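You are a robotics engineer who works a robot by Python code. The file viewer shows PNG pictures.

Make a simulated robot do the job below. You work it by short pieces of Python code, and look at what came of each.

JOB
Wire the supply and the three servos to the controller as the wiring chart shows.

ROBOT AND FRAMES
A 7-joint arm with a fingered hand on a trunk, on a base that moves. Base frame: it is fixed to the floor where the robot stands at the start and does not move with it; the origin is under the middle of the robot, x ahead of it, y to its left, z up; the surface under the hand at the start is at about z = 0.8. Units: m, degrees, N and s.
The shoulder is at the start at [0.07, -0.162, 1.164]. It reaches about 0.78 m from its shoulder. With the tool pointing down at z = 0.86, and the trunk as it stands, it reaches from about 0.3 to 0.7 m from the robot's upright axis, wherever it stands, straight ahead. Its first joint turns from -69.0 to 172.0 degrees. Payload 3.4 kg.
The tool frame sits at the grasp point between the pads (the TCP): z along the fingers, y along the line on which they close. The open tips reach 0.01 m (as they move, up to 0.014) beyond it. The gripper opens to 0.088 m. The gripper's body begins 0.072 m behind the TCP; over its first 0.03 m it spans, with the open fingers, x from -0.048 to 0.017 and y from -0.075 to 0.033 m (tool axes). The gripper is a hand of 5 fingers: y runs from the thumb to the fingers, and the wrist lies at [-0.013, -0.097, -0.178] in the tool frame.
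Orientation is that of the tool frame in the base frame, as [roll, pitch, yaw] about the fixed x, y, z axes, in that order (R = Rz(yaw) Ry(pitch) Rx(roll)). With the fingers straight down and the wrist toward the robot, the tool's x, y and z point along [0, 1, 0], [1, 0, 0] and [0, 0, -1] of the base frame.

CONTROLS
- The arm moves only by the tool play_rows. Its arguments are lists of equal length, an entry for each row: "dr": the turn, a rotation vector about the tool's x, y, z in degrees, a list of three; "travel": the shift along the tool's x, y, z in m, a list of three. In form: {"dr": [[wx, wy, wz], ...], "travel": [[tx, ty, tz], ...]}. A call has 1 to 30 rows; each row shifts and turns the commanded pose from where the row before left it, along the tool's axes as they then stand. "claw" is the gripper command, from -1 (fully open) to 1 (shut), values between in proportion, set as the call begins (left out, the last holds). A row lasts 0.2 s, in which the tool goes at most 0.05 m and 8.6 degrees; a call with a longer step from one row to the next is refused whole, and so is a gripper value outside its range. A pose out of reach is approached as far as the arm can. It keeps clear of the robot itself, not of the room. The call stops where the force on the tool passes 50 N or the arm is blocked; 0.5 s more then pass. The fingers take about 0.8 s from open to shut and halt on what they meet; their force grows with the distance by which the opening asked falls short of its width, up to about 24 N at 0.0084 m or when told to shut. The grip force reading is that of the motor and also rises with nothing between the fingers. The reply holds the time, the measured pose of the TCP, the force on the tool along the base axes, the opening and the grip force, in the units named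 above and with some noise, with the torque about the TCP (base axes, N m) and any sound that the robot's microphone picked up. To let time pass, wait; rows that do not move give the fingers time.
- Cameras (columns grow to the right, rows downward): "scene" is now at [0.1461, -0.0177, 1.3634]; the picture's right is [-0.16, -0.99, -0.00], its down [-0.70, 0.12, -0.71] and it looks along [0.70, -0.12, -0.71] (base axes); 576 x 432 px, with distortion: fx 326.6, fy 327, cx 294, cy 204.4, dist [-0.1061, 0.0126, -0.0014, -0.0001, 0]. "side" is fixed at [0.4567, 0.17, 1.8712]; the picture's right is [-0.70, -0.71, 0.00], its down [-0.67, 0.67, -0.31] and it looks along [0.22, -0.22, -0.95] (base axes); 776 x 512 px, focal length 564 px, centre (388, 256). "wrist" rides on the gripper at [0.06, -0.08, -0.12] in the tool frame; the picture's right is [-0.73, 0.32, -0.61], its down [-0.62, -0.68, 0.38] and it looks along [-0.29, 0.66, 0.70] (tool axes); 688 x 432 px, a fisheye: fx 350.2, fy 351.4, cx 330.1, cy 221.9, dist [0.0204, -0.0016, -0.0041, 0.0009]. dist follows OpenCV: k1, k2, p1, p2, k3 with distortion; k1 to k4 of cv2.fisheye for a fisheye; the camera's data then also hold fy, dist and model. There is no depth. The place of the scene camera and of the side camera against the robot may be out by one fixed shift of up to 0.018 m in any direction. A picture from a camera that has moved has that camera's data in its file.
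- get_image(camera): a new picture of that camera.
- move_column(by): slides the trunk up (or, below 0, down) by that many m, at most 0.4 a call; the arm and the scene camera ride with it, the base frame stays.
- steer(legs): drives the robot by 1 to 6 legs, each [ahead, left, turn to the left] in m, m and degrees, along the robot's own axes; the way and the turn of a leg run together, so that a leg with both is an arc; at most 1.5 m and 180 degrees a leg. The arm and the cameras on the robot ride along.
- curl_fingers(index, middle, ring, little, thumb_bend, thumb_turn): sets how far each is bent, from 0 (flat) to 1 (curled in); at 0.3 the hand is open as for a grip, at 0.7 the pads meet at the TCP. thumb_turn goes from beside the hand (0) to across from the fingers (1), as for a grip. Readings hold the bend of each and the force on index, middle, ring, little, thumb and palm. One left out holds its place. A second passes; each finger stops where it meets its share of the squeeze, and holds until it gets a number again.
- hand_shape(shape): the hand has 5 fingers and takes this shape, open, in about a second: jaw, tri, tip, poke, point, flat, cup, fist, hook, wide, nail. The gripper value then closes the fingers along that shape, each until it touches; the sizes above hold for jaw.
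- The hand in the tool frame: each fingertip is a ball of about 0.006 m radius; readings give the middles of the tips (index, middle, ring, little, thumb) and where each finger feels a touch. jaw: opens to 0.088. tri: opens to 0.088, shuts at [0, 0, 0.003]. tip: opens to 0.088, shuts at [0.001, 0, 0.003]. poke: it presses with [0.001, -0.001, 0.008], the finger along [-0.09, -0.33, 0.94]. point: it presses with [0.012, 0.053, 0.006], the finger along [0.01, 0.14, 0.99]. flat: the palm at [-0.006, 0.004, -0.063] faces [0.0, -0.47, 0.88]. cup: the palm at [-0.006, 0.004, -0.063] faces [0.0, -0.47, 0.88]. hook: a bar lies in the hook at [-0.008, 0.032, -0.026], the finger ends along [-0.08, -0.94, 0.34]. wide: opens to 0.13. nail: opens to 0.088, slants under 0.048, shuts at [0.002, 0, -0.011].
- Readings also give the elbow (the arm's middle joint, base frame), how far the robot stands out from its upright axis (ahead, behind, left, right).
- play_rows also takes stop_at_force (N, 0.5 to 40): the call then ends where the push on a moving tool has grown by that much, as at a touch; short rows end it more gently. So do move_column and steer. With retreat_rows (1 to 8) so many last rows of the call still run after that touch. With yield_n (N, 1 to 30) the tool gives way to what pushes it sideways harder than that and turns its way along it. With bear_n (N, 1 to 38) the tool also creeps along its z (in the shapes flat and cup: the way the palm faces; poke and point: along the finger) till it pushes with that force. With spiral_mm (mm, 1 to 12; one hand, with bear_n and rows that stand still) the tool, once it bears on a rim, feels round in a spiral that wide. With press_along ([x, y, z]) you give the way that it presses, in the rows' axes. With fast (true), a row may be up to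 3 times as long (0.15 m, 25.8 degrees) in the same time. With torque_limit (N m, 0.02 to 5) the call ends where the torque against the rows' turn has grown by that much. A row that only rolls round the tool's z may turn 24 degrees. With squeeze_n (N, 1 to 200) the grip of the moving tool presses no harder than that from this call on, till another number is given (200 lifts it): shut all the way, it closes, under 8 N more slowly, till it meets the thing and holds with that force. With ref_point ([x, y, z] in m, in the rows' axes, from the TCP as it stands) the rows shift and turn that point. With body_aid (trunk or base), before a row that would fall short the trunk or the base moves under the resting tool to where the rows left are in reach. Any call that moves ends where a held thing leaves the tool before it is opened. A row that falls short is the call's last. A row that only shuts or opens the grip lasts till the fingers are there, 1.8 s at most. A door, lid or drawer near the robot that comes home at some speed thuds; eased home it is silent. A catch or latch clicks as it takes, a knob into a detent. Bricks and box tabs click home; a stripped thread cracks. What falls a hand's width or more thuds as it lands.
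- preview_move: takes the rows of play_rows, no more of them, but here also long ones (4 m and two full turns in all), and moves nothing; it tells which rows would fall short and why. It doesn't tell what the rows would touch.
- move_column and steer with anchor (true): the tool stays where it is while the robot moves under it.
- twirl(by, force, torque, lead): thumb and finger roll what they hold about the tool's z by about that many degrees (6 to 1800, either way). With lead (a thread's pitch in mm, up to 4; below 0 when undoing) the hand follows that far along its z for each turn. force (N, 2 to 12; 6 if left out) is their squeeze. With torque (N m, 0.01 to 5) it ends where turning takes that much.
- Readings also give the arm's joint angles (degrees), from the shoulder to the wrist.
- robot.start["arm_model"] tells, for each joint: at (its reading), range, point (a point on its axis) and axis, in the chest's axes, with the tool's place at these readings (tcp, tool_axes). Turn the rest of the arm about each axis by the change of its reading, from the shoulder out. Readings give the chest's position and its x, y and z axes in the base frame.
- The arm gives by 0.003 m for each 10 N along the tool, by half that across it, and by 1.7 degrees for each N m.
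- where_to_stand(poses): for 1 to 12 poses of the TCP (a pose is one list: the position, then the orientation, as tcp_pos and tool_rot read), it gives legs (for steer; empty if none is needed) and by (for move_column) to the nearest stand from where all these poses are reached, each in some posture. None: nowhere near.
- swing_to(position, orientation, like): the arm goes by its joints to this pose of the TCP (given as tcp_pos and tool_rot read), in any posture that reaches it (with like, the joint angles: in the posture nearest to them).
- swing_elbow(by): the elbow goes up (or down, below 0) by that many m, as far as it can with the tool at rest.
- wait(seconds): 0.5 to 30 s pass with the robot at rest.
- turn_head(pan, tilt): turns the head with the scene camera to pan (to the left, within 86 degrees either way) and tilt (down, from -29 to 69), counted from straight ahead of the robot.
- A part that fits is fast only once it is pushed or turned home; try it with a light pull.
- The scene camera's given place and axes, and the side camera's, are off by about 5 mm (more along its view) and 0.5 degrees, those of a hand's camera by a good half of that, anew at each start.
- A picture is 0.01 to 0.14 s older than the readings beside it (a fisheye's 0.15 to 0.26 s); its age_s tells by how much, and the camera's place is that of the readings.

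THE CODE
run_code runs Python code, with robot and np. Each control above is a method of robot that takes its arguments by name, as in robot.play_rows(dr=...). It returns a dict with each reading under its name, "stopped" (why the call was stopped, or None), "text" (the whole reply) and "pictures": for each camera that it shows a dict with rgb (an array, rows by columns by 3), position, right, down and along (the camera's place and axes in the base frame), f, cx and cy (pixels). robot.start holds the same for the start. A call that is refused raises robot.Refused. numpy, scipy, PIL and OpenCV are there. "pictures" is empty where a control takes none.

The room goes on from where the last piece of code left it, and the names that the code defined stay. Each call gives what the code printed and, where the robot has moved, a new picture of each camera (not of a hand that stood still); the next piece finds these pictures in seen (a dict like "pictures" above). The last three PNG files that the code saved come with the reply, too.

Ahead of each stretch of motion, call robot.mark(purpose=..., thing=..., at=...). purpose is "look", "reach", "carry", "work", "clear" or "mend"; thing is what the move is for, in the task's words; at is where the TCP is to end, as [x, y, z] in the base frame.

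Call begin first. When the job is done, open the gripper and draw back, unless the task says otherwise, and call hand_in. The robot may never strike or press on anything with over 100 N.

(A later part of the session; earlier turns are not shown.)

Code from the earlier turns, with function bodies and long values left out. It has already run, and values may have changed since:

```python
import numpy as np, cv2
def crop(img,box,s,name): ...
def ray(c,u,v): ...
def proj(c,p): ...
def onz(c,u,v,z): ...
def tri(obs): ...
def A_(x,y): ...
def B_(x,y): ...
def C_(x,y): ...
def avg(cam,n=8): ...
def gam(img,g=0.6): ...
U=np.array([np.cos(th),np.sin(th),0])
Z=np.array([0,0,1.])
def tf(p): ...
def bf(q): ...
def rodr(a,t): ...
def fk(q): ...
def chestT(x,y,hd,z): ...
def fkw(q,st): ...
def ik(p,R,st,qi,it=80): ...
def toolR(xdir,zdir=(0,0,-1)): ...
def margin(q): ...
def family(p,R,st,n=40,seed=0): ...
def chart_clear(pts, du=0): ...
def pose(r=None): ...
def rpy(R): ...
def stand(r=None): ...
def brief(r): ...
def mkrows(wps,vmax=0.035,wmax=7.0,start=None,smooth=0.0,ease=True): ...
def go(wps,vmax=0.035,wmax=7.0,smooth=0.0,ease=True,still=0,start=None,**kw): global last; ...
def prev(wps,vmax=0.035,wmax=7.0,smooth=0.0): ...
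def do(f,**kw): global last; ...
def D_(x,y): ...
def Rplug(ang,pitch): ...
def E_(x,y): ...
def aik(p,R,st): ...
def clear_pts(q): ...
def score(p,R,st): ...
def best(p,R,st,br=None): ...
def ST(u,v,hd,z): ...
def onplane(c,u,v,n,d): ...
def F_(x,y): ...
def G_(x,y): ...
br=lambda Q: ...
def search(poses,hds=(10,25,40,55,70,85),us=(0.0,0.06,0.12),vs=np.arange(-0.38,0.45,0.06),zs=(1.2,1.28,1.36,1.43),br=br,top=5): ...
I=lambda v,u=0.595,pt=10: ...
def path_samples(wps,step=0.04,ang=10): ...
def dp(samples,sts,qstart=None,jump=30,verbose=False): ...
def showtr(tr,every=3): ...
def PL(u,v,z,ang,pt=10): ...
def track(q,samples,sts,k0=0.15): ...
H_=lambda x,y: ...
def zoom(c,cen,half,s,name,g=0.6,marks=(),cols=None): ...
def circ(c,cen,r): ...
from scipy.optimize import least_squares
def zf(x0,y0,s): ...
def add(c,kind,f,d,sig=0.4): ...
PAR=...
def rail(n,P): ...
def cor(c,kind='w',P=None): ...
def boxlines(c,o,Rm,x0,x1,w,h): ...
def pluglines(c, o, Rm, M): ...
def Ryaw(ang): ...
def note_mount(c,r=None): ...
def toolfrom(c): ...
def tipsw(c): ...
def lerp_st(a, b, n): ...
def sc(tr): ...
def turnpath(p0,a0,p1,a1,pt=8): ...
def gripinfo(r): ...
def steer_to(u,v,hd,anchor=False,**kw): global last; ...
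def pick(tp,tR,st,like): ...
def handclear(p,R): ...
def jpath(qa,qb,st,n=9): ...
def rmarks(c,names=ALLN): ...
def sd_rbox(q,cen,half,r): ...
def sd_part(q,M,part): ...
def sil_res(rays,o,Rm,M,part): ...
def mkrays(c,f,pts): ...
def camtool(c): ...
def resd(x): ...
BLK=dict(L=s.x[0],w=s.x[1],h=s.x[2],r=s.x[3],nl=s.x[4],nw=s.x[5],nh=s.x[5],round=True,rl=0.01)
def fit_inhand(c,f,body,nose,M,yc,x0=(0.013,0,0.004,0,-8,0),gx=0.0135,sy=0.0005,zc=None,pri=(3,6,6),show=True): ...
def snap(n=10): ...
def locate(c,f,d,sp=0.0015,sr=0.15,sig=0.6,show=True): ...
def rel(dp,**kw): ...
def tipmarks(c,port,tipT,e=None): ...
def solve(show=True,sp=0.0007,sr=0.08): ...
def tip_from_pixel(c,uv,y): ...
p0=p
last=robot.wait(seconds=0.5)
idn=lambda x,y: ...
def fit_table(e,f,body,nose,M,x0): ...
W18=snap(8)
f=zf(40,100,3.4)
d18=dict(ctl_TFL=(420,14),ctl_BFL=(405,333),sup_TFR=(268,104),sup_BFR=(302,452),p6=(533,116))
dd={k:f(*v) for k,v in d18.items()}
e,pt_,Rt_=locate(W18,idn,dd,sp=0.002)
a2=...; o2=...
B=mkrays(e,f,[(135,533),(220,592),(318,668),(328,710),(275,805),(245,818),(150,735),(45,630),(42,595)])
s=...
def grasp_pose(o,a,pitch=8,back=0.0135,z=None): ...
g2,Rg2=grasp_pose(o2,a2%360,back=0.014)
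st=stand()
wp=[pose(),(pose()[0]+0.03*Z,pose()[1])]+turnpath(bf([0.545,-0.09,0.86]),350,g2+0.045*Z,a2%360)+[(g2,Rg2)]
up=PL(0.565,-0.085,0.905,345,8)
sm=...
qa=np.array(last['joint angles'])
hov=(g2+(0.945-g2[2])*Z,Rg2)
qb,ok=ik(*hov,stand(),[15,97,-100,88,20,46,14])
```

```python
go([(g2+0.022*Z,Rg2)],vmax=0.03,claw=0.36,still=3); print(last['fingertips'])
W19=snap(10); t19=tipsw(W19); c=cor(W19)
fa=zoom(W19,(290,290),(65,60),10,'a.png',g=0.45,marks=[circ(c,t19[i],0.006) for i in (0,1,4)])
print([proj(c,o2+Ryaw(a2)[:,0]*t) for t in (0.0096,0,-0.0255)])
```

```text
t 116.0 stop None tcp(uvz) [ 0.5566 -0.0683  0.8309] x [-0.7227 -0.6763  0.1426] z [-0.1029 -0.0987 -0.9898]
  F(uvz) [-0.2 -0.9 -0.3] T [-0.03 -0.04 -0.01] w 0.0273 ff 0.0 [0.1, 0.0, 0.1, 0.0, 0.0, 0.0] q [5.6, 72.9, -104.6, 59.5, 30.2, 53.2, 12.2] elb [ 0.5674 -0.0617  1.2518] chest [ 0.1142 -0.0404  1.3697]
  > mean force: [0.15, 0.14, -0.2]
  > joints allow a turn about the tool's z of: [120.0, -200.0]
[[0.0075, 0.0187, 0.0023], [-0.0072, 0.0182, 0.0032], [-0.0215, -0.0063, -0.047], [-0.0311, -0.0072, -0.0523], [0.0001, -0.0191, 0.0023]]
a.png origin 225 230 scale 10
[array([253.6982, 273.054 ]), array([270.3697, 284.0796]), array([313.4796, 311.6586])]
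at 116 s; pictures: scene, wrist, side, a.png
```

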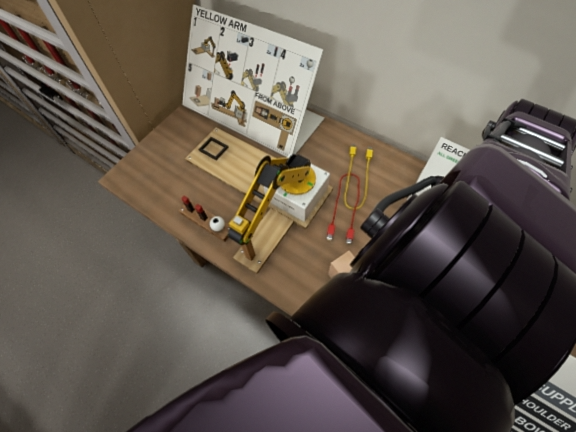

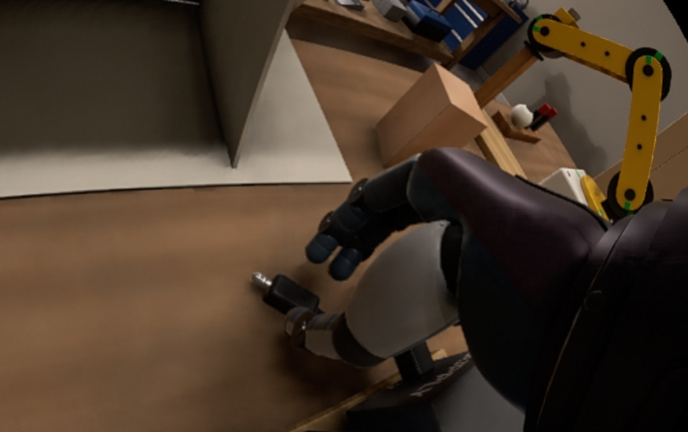

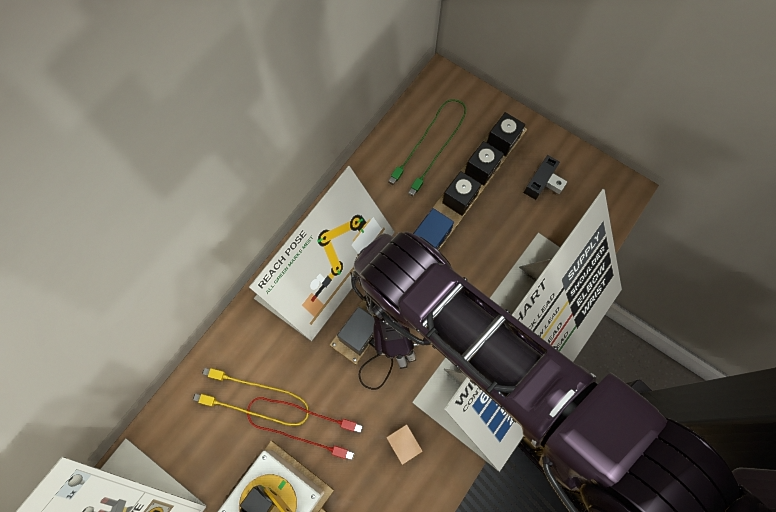

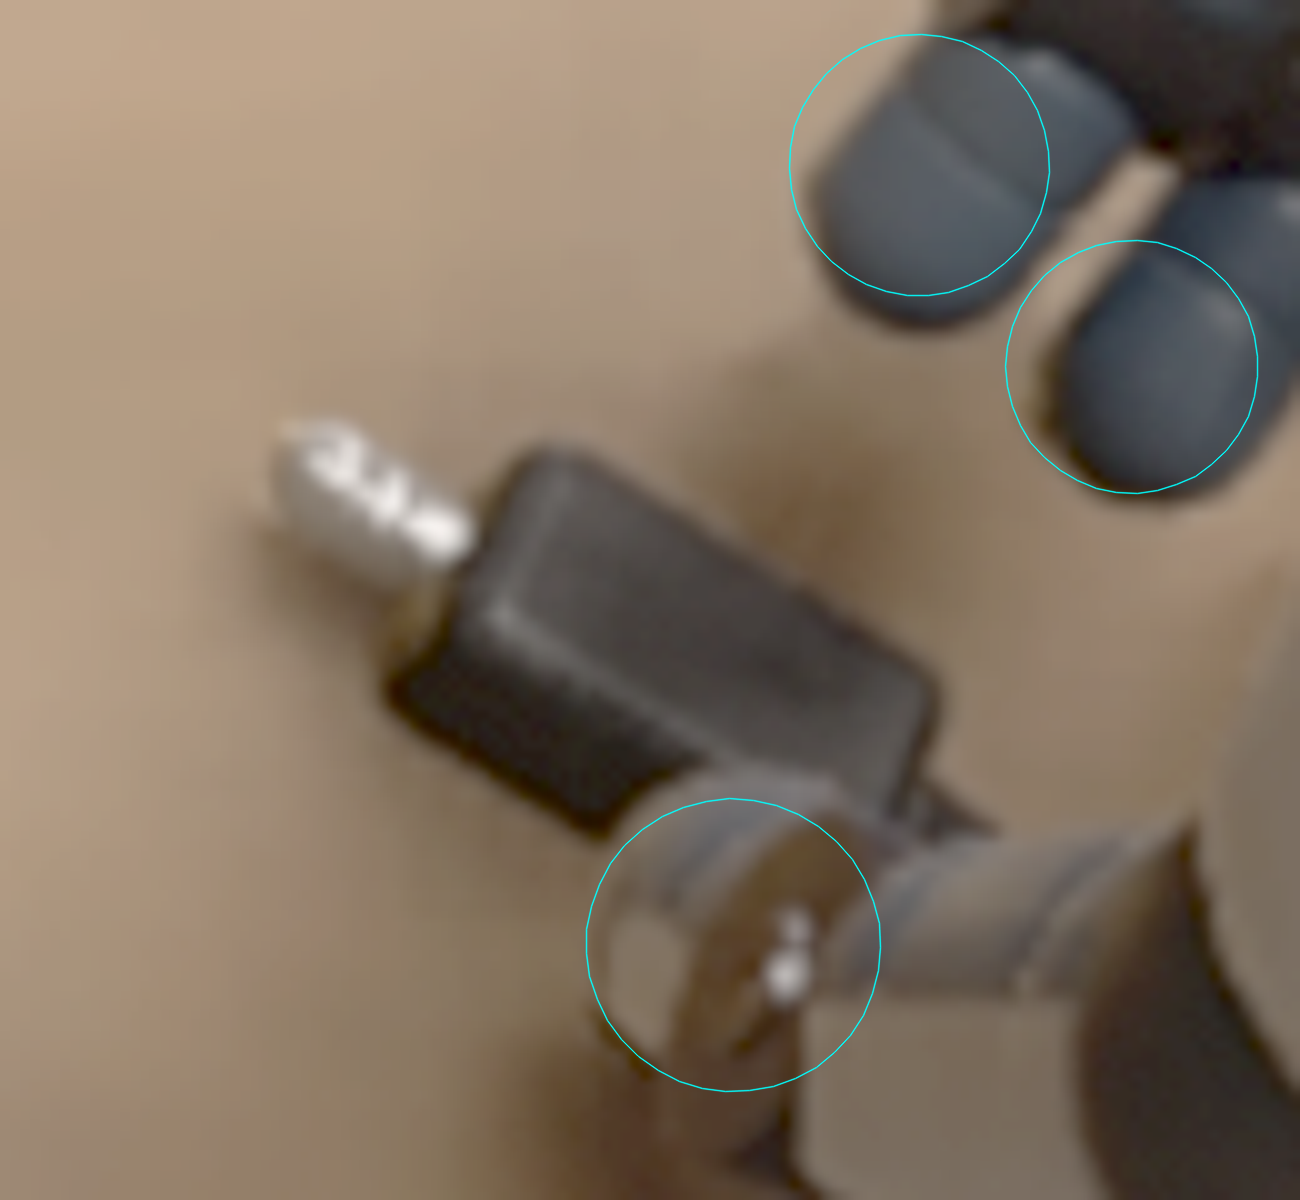

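```python
o3,a3=fit_table(c,fa,[(555,440),(680,510),(820,597),(935,672),(943,705),(922,770),(385,690),(420,732),(500,787),(585,837),(395,605),(480,505),(510,460)],[(330,415),(400,455),(465,498),(290,520),(370,580),(268,465),(283,428)],BLK,(0.547,-0.079,-137))
pc,Rc=toolfrom(W19); g3,Rg3=grasp_pose(o3,a3%360,back=0.0138); print('correction',tf(g3-pc)*1000)
p,R=pose(); dxy=g3-pc; dxy[2]=0
go([(p+dxy-0.010*Z,Rg3),(p+dxy-0.016*Z,Rg3)],vmax=0.008,ease=False)
p,R=pose()
go([(p-0.007*Z,None)],vmax=0.0015,ease=False,stop_at_force=2.2)
```

```text
front centre, angle [ 547.31  -79.79 -137.04] rms 1.46
correction [ -1.2847   0.6755 -20.6404]
t 117.0 stop None tcp(uvz) [ 0.5565 -0.0671  0.8164] x [-0.7239 -0.675   0.1426] z [-0.1031 -0.0985 -0.9898]
  F(uvz) [ 0.5 -1.1 -0.5] T [0.   0.01 0.02] w 0.027 ff 0.1 [0.1, 0.0, 0.0, 0.1, 0.0, 0.1] q [4.7, 71.3, -103.6, 57.3, 29.9, 53.6, 12.8] elb [ 0.5631 -0.063   1.236 ] chest [ 0.115  -0.0401  1.362 ]
  > joints allow a turn about the tool's z of: [120.0, -200.0]
t 118.7 stop stopped in row 5: the force on the tool changed by as much as was asked; the commanded pose now lies on the row's line, as far along as the tool got tcp(uvz) [ 0.5561 -0.0669  0.8099] x [-0.7301 -0.669   0.1392] z [-0.1014 -0.0953 -0.9903]
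  F(uvz) [ 0.  -0.4  1.2] T [-0.01 -0.01 -0.02] w 0.028 ff 0.0 [0.0, 0.7, 0.1, 0.0, 0.0, 0.1] q [4.1, 69.9, -103.3, 55.1, 30.4, 54.4, 13.2] elb [ 0.5633 -0.0652  1.2288] chest [ 0.1148 -0.0402  1.362 ]
  > touch: [-, [-0.0109, 0.0171, 0.0092], -, -, -]
  > joints allow a turn about the tool's z of: [120.0, -200.0]
  > stopped in row 5: the force on the tool changed by as much as was asked; the commanded pose now lies on the row's line, as far along as the tool got
at 119 s; pictures: scene, wrist, side
```

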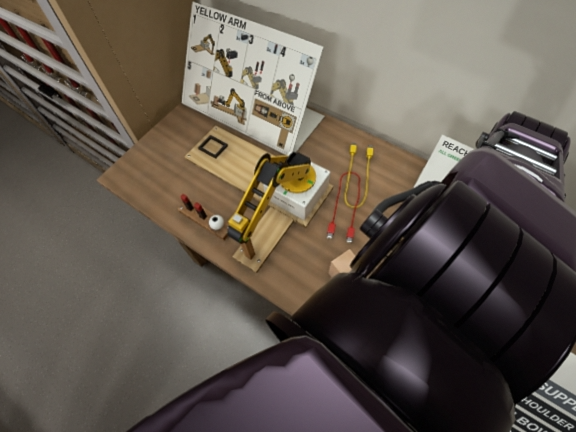

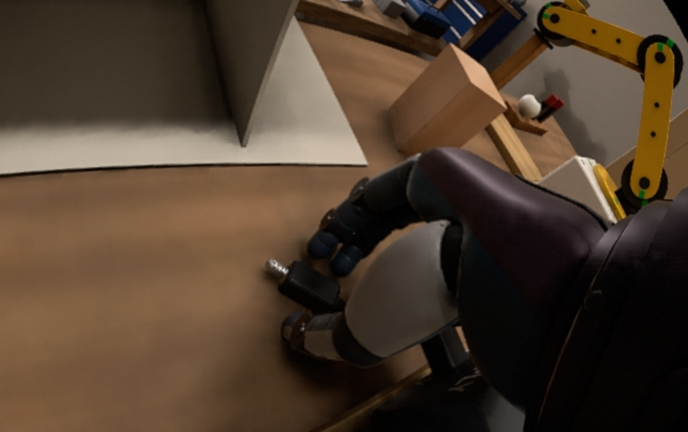

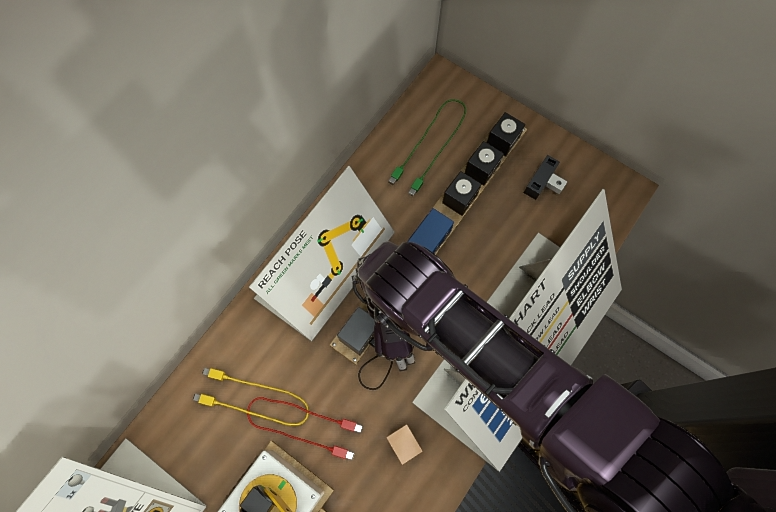

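```python
p,R=pose()
last=robot.play_rows(dr=[[0,0,0]]*3,travel=[(R.T@(0.0005*Z)).tolist(),[0,0,0],[0,0,0]],claw=1,squeeze_n=9); brief(last); gripinfo(last)
W20=snap(10)
if min(last['finger forces'][0],last['finger forces'][1])>2:
    robot.mark(purpose='carry',thing='black lead, second plug, to socket 6 V',at=bf([0.585,-0.114,0.839]).tolist())
    p,R=pose()
    w=[(p+bf([-0.003,-0.005,0.02]),None)]+turnpath(bf([0.545,-0.085,0.845]),240,bf([0.545,-0.114,0.845]),345,8.5)+[PL(0.558,-0.1145,0.8395,360,8.5)]
    r=prev(w,wmax=8,smooth=0.6)
    if 'every row' in r['text']:
        go(w,wmax=8,smooth=0.6,still=3); gripinfo(last)
        W21=snap(12)
        fa=zoom(W21,(185,205),(140,115),5,'a.png',g=0.45,marks=rmarks(W21))
        fc=zoom(W21,(305,285),(50,45),12,'c.png',g=0.45)
fb=zoom(W20,(305,285),(50,45),12,'b.png',g=0.45)
```

```text
t 120.6 stop None tcp(uvz) [ 0.556  -0.0676  0.8116] x [-0.7299 -0.6689  0.1409] z [-0.1015 -0.0978 -0.99  ]
  F(uvz) [-0.4 -0.3  0.8] T [-0.02  0.01  0.05] w 0.006 ff 9.0 [5.5, 5.0, 0.1, 0.0, 10.2, 0.0] q [4.1, 70.1, -103.3, 55.5, 30.4, 54.2, 13.1] elb [ 0.5597 -0.0665  1.2308] chest [ 0.1147 -0.0402  1.362 ]
  > mean force: [-0.11, 0.35, 1.08]
  > touch: [[0.0067, 0.0056, 0.0033], [-0.008, 0.0068, 0.0042], -, -, [0.0001, -0.0078, 0.0029]]
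  > joints allow a turn about the tool's z of: [120.0, -200.0]
120.6 idx [ 7.7 10.1  3.9] mid [-7.7 11.2  4.3] th [  0.2 -12.2   3.1] yaw -4.1 [5.5, 5.0, 0.1, 0.0, 10.2, 0.0] [0.66, 0.65, 0.99, 1.0, 0.68, 1.0]
19 every row is in reach
fingertips at the last pose, as now bent (base frame): [[0.578, -0.028, 0.836], [0.564, -0.031, 0.834], [0.54, -0.019, 0.887], [0.53, -0.019, 0.891], [0.567, -0.007, 0.836]]
t 125.1 stop None tcp(uvz) [ 0.5572 -0.1137  0.8373] x [0.9893 0.0035 0.1461] z [ 0.1461  0.004  -0.9893]
  F(uvz) [-0.8 -0.7 -0.3] T [-0.02  0.   -0.03] w 0.0057 ff 8.7 [5.3, 4.5, 0.0, 0.0, 10.0, 0.0] q [34.5, 74.9, -124.5, 97.7, -124.8, 47.1, 40.4] elb [ 0.5817 -0.0229  1.2652] chest [ 0.1148 -0.0398  1.362 ]
  > mean force: [0.55, 0.15, -0.54]
  > touch: [[0.0068, 0.0061, 0.004], [-0.0077, 0.0064, 0.004], -, -, [-0.0004, -0.0081, 0.0032]]
  > joints allow a turn about the tool's z of: [280.0, -50.0]
125.1 idx [ 7.7 10.1  3.9] mid [-7.6 10.5  4. ] th [  0.2 -12.2   3.1] yaw -1.5 [5.3, 4.5, 0.0, 0.0, 10.0, 0.0] [0.66, 0.66, 1.0, 1.0, 0.68, 1.0]
a.png origin 45 90 scale 5
c.png origin 255 240 scale 12
b.png origin 255 240 scale 12
at 125 s; pictures: scene, wrist, side, a.png, c.png, b.png
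```

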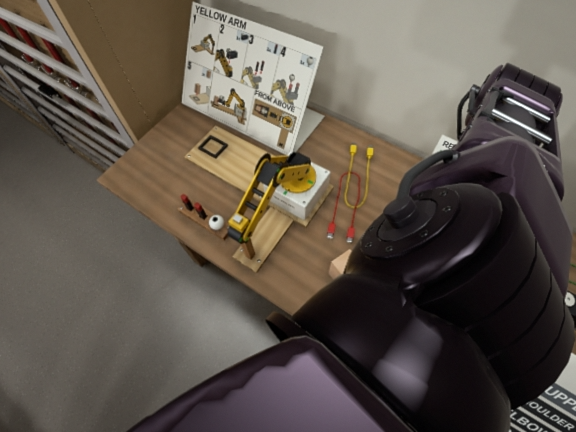

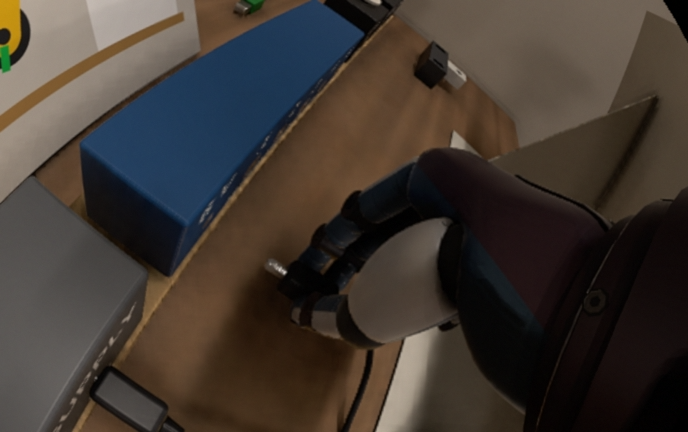

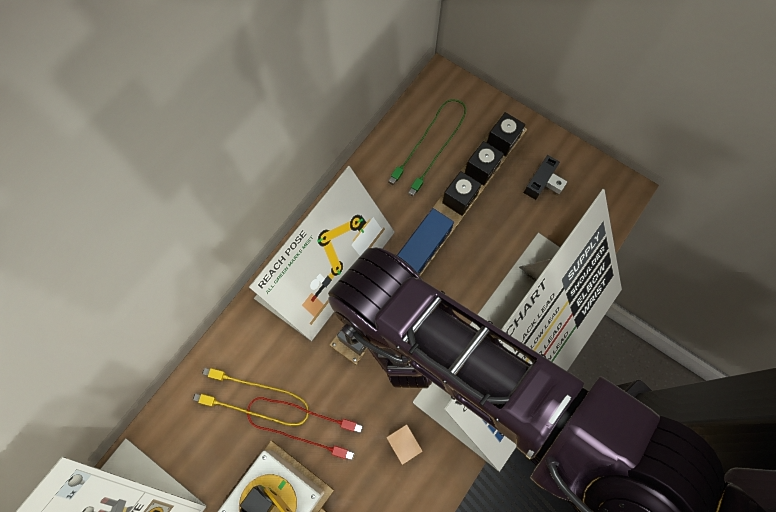

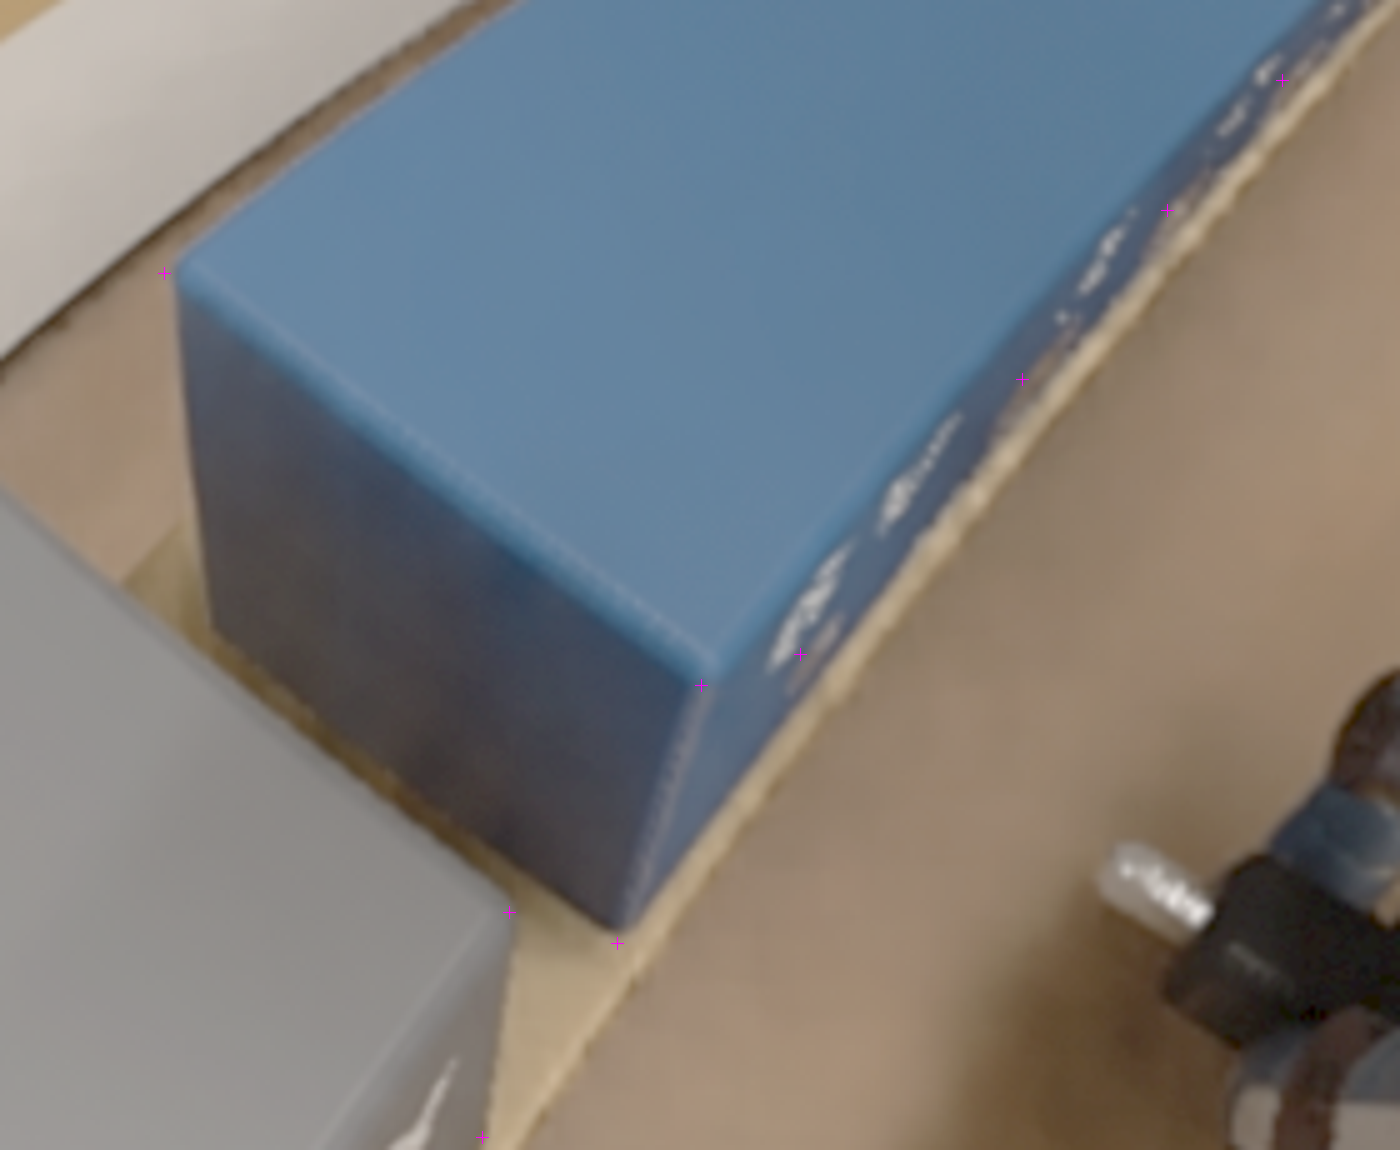

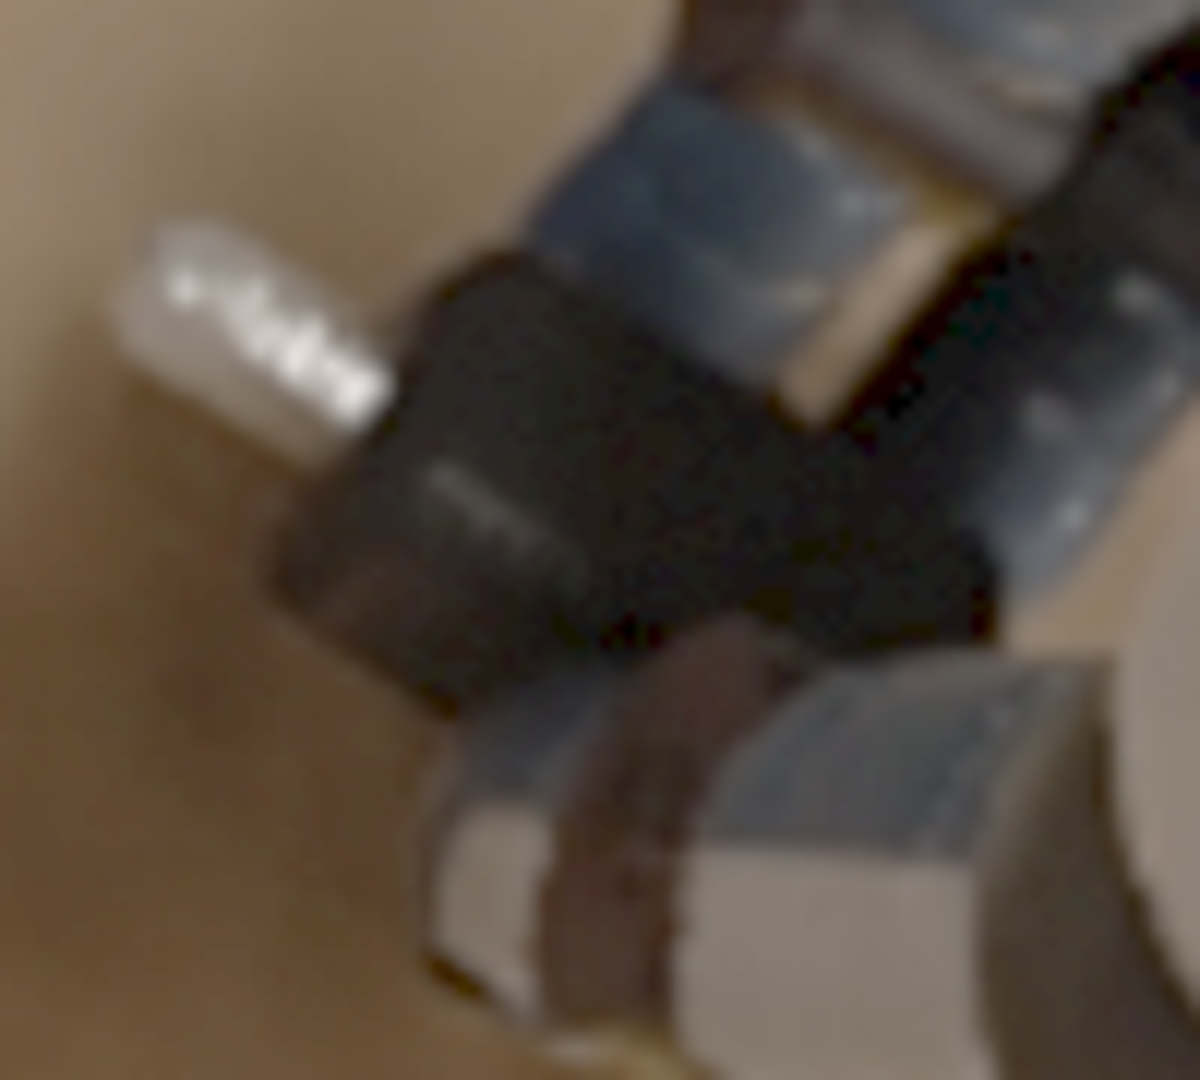

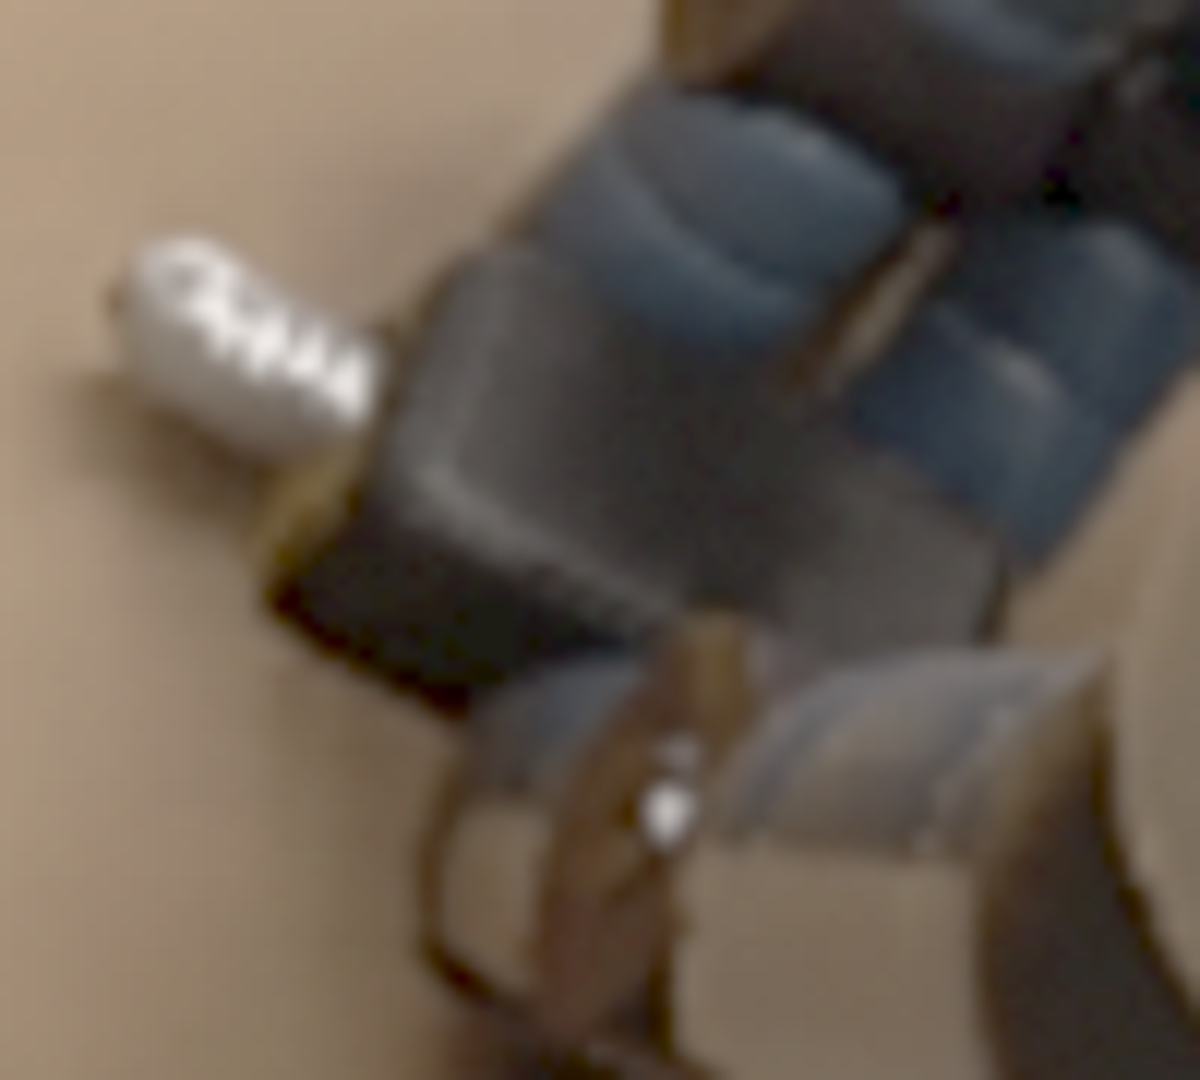

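```python
d21=dict(ctl_TBL=(174,272),ctl_TFL=(712,678),ctl_BFL=(624,942),ctl_BBL=(213,628),sup_TFR=(521,900),p6=(813,655),p1=(1036,378))
dd={k:fa(*v) for k,v in d21.items()}; dd.update(ctl_TFR=np.array([363.5,34.5]))
e,pt_,Rt_=locate(W21,idn,dd,sp=0.002)
o4,a4=fit_table(cor(W20),fb,[(500,245),(620,312),(780,400),(900,468),(1000,540),(1000,630),(265,600),(310,652),(440,715),(265,500),(400,325),(450,270)],[(205,235),(300,288),(375,335),(150,395),(260,455),(108,305),(140,248)],BLK,(0.547,-0.079,-137))
pc,Rc=toolfrom(W20); print('table-based tip in tool',Rc.T@(o4+0.0096*Ryaw(a4)[:,0]-pc),'axis',Rc.T@Ryaw(a4)[:,0])
for y in (-0.002,-0.001,0): print(tip_from_pixel(W21,fc(150,284),y))
tipT=tip_from_pixel(W21,fc(150,284),-0.0013)
tip=pt_+Rt_@tipT; dlt=rail('p6',PAR)-tip; print('diff mm',tf(dlt)*1000,'tcp vision',tf(pt_),'reading',tf(pose()[0]))
```

```text
camera shift uvz mm [-0.08  0.92 -0.34] turn [-0.1  -0.25  0.09] res px [ 0.5 -0.3  0.1  0.4  0.5 -0.2 -0.2 -0.6  0.2  0.9 -0.6 -0.5 -1.1  0.1
  0.2 -0.4]
front centre, angle [ 547.28  -79.87 -133.93] rms 1.59
table-based tip in tool [ 0.0235 -0.0024  0.0071] axis [ 0.9881 -0.0634  0.1398]
[ 0.0226 -0.002   0.0069]
[ 0.0221 -0.001   0.0086]
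[0.0217 0.     0.0102]
diff mm [31.5827 -0.2053  0.7162] tcp vision [ 0.5595 -0.1144  0.8367] reading [ 0.5572 -0.1137  0.8373]
at 125 s; pictures: none, as the robot has not moved
```

```python
tipT=tip_from_pixel(W21,fc(150,284),-0.002)
def move_tip(dlt,turn=None,**kw):
    p,R=pose(); R2=R if turn is None else turn@R
    return go([(p+R@tipT+dlt-R2@tipT,R2)],**kw)
dlt=rail('p6',PAR)-0.006*U-(pt_+Rt_@tipT)
move_tip(dlt,rodr(Z,np.radians(-2)),vmax=0.01,still=3)
W22=snap(12)
fa=zoom(W22,(240,205),(140,125),5,'a.png',g=0.45,marks=rmarks(W22)+tipmarks(W22,'p6',tipT))
```

```text
t 126.6 stop None tcp(uvz) [ 0.5837 -0.1138  0.8383] x [ 0.9888 -0.0293  0.1461] z [ 0.1462  0.0026 -0.9892]
  F(uvz) [-0.5  0.9 -0.4] T [0.   0.02 0.01] w 0.0057 ff 8.9 [5.3, 4.7, 0.0, 0.0, 10.0, 0.0] q [35.1, 76.3, -123.9, 93.1, -118.7, 44.6, 33.3] elb [ 0.5811 -0.0267  1.2757] chest [ 0.1149 -0.0398  1.362 ]
  > mean force: [-0.07, -0.05, -0.38]
  > touch: [[0.0076, 0.0062, 0.0037], [-0.008, 0.007, 0.004], -, -, [-0.0007, -0.0082, 0.0031]]
  > joints allow a turn about the tool's z of: [270.0, -50.0]
a.png origin 100 80 scale 5
at 127 s; pictures: scene, wrist, side, a.png
```

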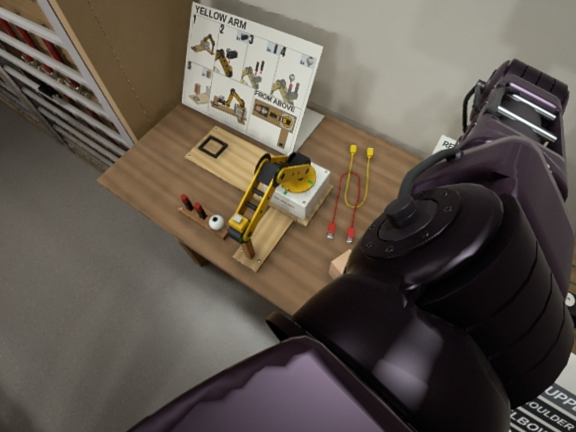

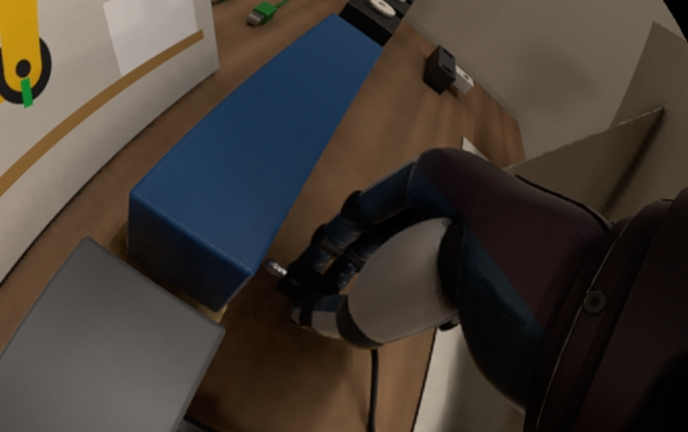

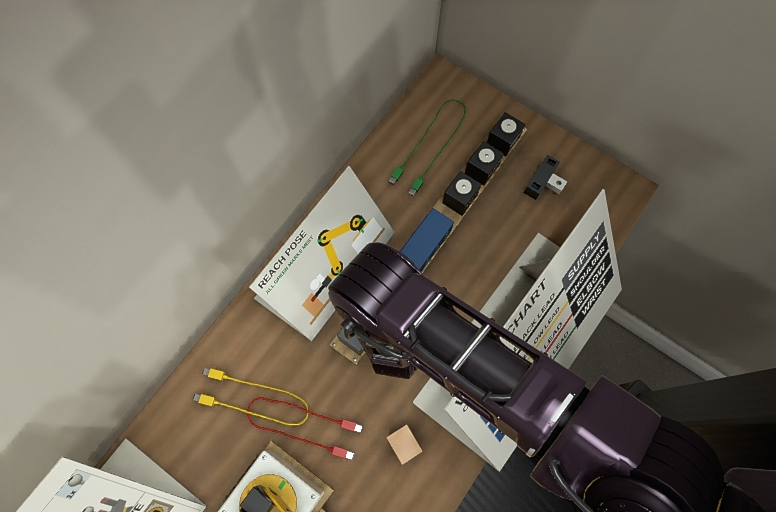

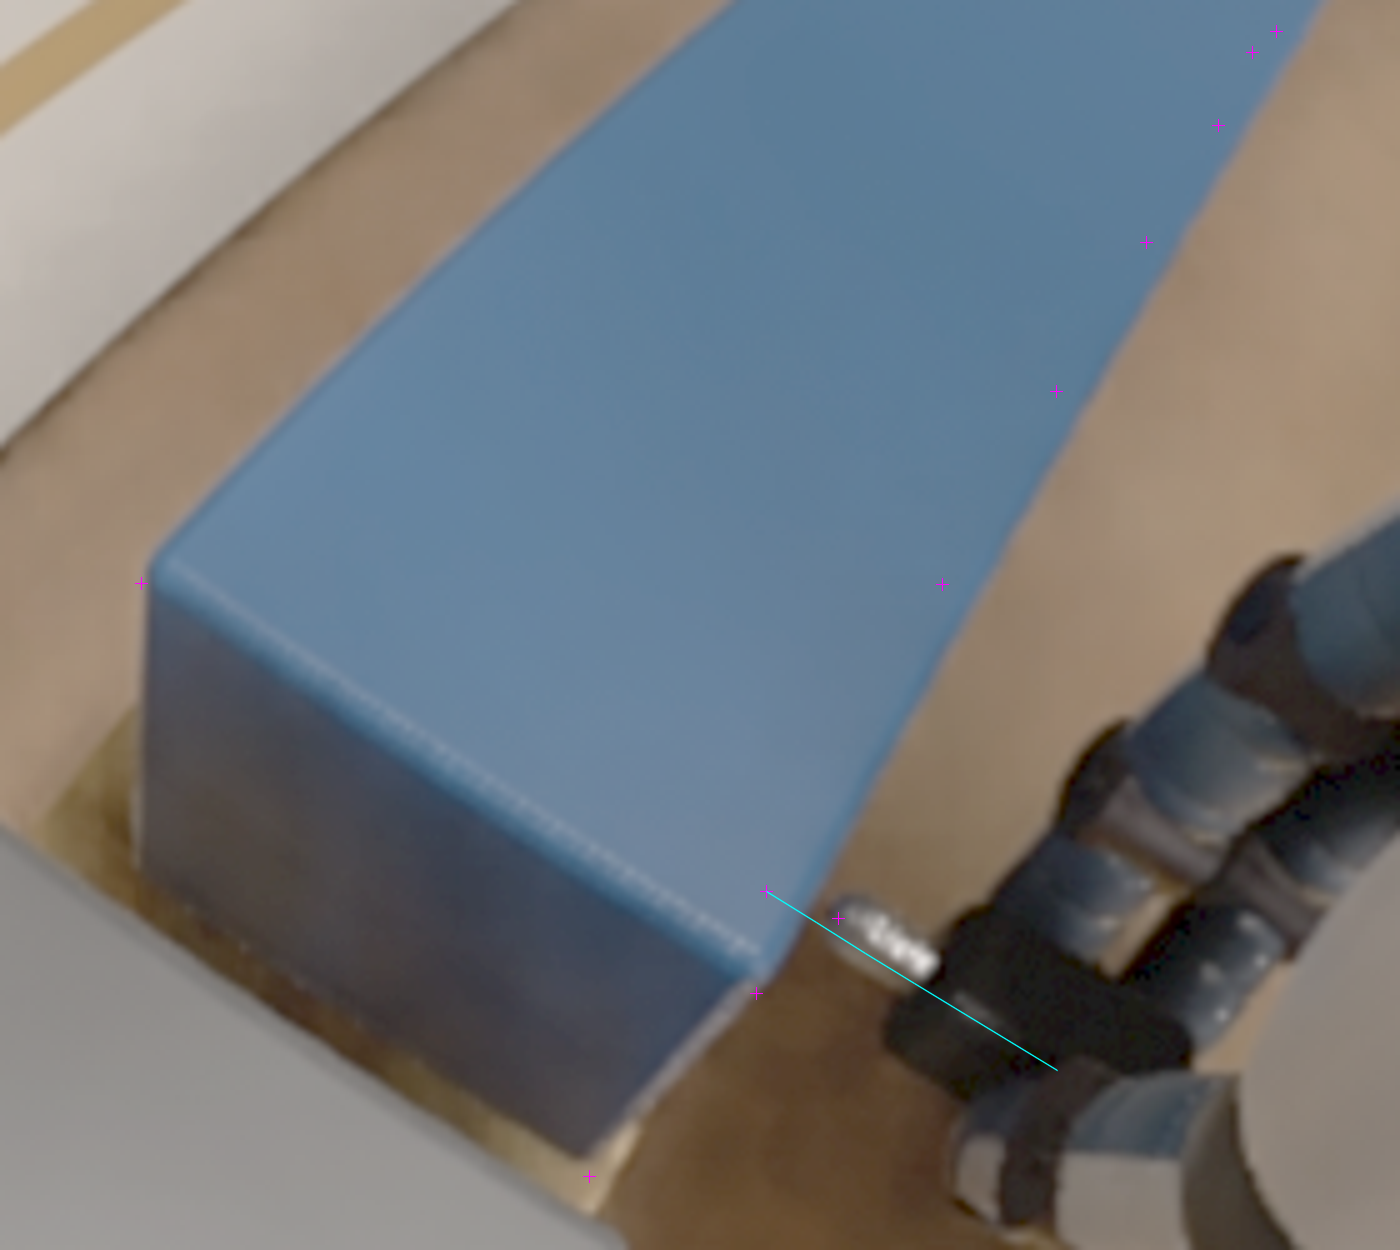

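```python
d22=dict(ctl_TBL=(148,568),ctl_TFL=(765,982),ctl_BFL=(590,1165),ctl_BBL=(140,872),sup_TFR=(634,1238))
dd={k:fa(*v) for k,v in d22.items()}; dd.update(ctl_TFR=np.array([384,46.5]),ctl_TBR=np.array([334,12.]))
e,pt_,Rt_=locate(W22,idn,dd,sp=0.002)
dlt=rail('p6',PAR)-(pt_+Rt_@tipT); print('diff mm',tf(dlt)*1000)
def push(dlt,depth=0.006,f=5):
    global p0,gap
    p0,R=pose(); q=tf(dlt); gap=q[0]
    pA=p0+bf([max(q[0]-0.004,0.001),q[1],q[2]])
    go([(pA,None),(p0+bf([q[0]+depth,q[1],q[2]]),None)],vmax=0.0015,ease=False,stop_at_force=f,still=2); gripinfo(last); print('past the face mm',round((tf(pose()[0]-p0)[0]-gap)*1000,1))
if np.abs(tf(dlt)[1:]).max()<0.003:
    robot.mark(purpose='work',thing='black lead, second plug, into socket 6 V',at=(pose()[0]+0.016*U).tolist())
    push(dlt,0.007,7)
```

```text
camera shift uvz mm [-0.14  0.49 -0.64] turn [ 0.16 -0.    0.04] res px [-0.  -0.1 -0.1 -0.6  1.1  0.1 -0.2 -1.1 -0.   1.3 -0.5  0.7 -0.3  0. ]
diff mm [ 6.2765 -0.4468 -1.0096]
t 129.4 stop None tcp(uvz) [ 0.5938 -0.1147  0.8383] x [ 0.9891 -0.0294  0.1444] z [ 0.1445  0.0044 -0.9895]
  F(uvz) [-5.5  0.   0.4] T [-0.    0.03  0.04] w 0.0058 ff 9.3 [4.6, 5.5, 0.1, 0.0, 11.2, 0.0] q [35.0, 76.6, -123.7, 90.8, -116.4, 43.4, 29.8] elb [ 0.5831 -0.0281  1.2715] chest [ 0.1134 -0.0414  1.3621]
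  > mean force: [-5.04, -0.48, -0.06]
  > touch: [[0.0069, 0.0066, 0.0028], [-0.0078, 0.0066, 0.0035], -, -, [-0.001, -0.0081, 0.0032]]
  > joints allow a turn about the tool's z of: [270.0, -50.0]
129.4 idx [6.7 9.  4.6] mid [-8.7 11.4  4.1] th [ -2.2 -11.7   3. ] yaw -8.9 [4.6, 5.5, 0.1, 0.0, 11.2, 0.0] [0.67, 0.65, 1.0, 1.0, 0.68, 1.0]
past the face mm 3.8
at 129 s; pictures: scene, wrist, side
```

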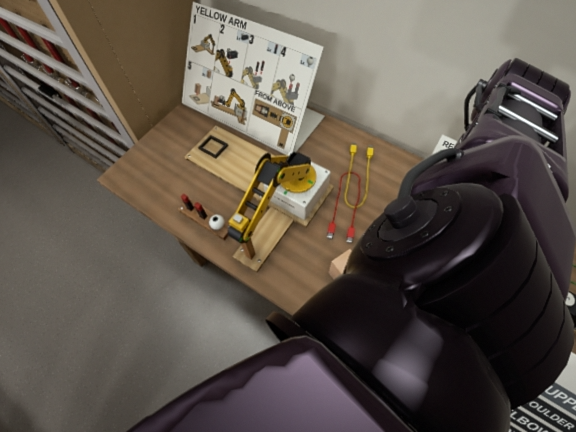

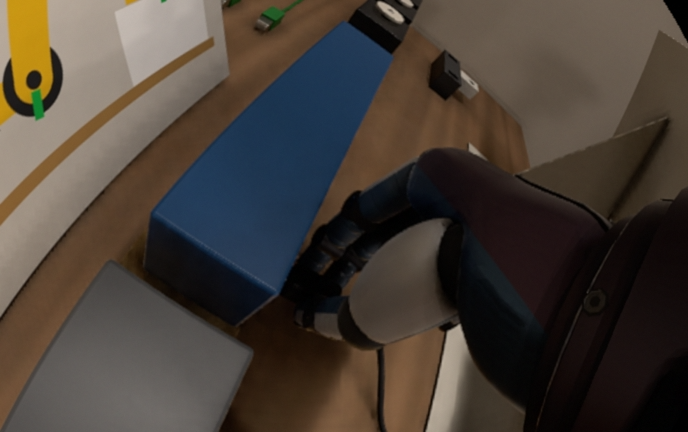

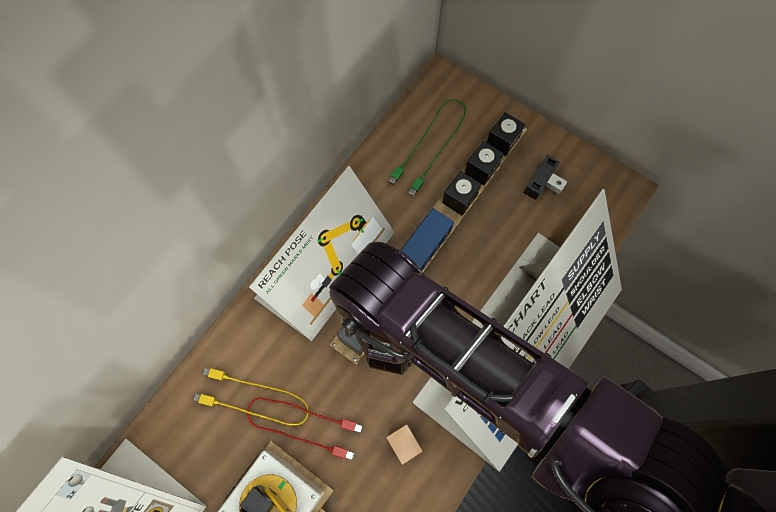

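```python
p,R=pose()
go([(p+bf([0.010,-0.0003,0]),None)],vmax=0.0013,ease=False,stop_at_force=12,still=2,claw=1,squeeze_n=16); gripinfo(last); print('past the face mm',round((tf(pose()[0]-p0)[0]-gap)*1000,1))
```

```text
t 131.7 stop stopped in row 9: the force on the tool changed by as much as was asked; the commanded pose now lies on the row's line, as far along as the tool got tcp(uvz) [ 0.5976 -0.1131  0.8366] x [ 0.9905 -0.0294  0.134 ] z [ 0.1343  0.0082 -0.9909]
  F(uvz) [-5.6  1.6  2.1] T [0.   0.01 0.06] w 0.0057 ff 16.3 [9.3, 8.0, 0.0, 0.0, 19.0, 0.1] q [34.7, 76.5, -123.3, 89.7, -115.0, 42.7, 27.8] elb [ 0.5831 -0.0281  1.2715] chest [ 0.1131 -0.0409  1.3621]
  > touch: [[0.0069, 0.0066, 0.003], [-0.01, 0.0075, 0.0029], -, -, [-0.0009, -0.0078, 0.0033]]
  > joints allow a turn about the tool's z of: [270.0, -50.0]
  > stopped in row 9: the force on the tool changed by as much as was asked; the commanded pose now lies on the row's line, as far along as the tool got
131.7 idx [6.8 9.3 2.5] mid [-9.6  9.3  2.5] th [ -1.9 -11.7   3.1] yaw 0.0 [9.3, 8.0, 0.0, 0.0, 19.0, 0.1] [0.67, 0.66, 1.0, 1.0, 0.69, 1.0]
past the face mm 7.6
at 132 s; pictures: scene, wrist, side
```

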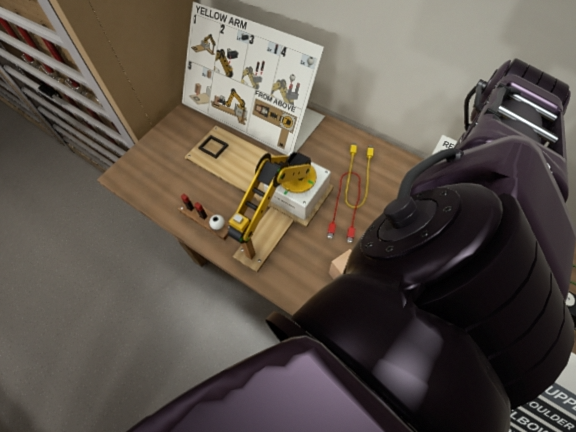

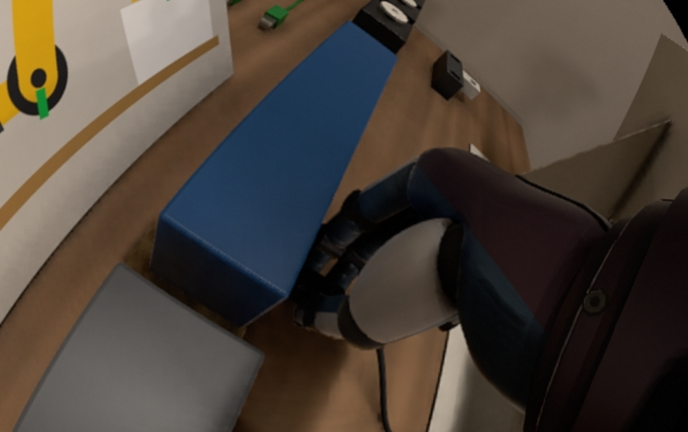

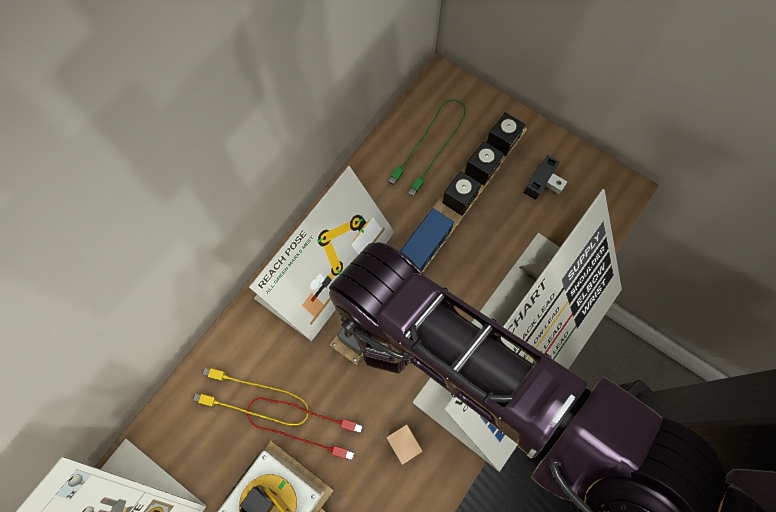

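```python
p,R=pose()
go([(p+bf([0.0095,0.0005,0.0006]),None)],vmax=0.0013,ease=False,stop_at_force=19,still=2); gripinfo(last); print('past the face mm',round((tf(pose()[0]-p0)[0]-gap)*1000,1))
W23=snap(10); fa=zoom(W23,(300,280),(70,65),9,'a.png',g=0.35)
```

```text
t 133.9 stop None tcp(uvz) [ 0.6027 -0.1142  0.8378] x [ 0.991  -0.0294  0.1305] z [ 0.1308  0.0083 -0.9914]
  F(uvz) [-14.4   2.2   3.2] T [-0.01  0.03  0.03] w 0.0068 ff 15.2 [8.6, 8.3, 0.1, 0.0, 18.7, 0.1] q [34.9, 76.7, -123.0, 88.1, -112.7, 42.2, 24.6] elb [ 0.5829 -0.0296  1.2772] chest [ 0.1119 -0.0412  1.3619]
  > mean force: [-14.75, -0.79, 2.53]
  > touch: [[0.0043, 0.006, 0.0032], [-0.0096, 0.0064, 0.0026], -, -, [-0.0016, -0.0078, 0.0028]]
  > joints allow a turn about the tool's z of: [270.0, -50.0]
  > heard: snap
133.9 idx [6.4 9.1 2.6] mid [-8.1  9.1  3.5] th [ -1.9 -11.7   3.1] yaw 0.0 [8.6, 8.3, 0.1, 0.0, 18.7, 0.1] [0.67, 0.67, 1.0, 1.0, 0.66, 1.0]
past the face mm 12.7
a.png origin 230 215 scale 9
at 134 s; pictures: scene, wrist, side, a.png
```

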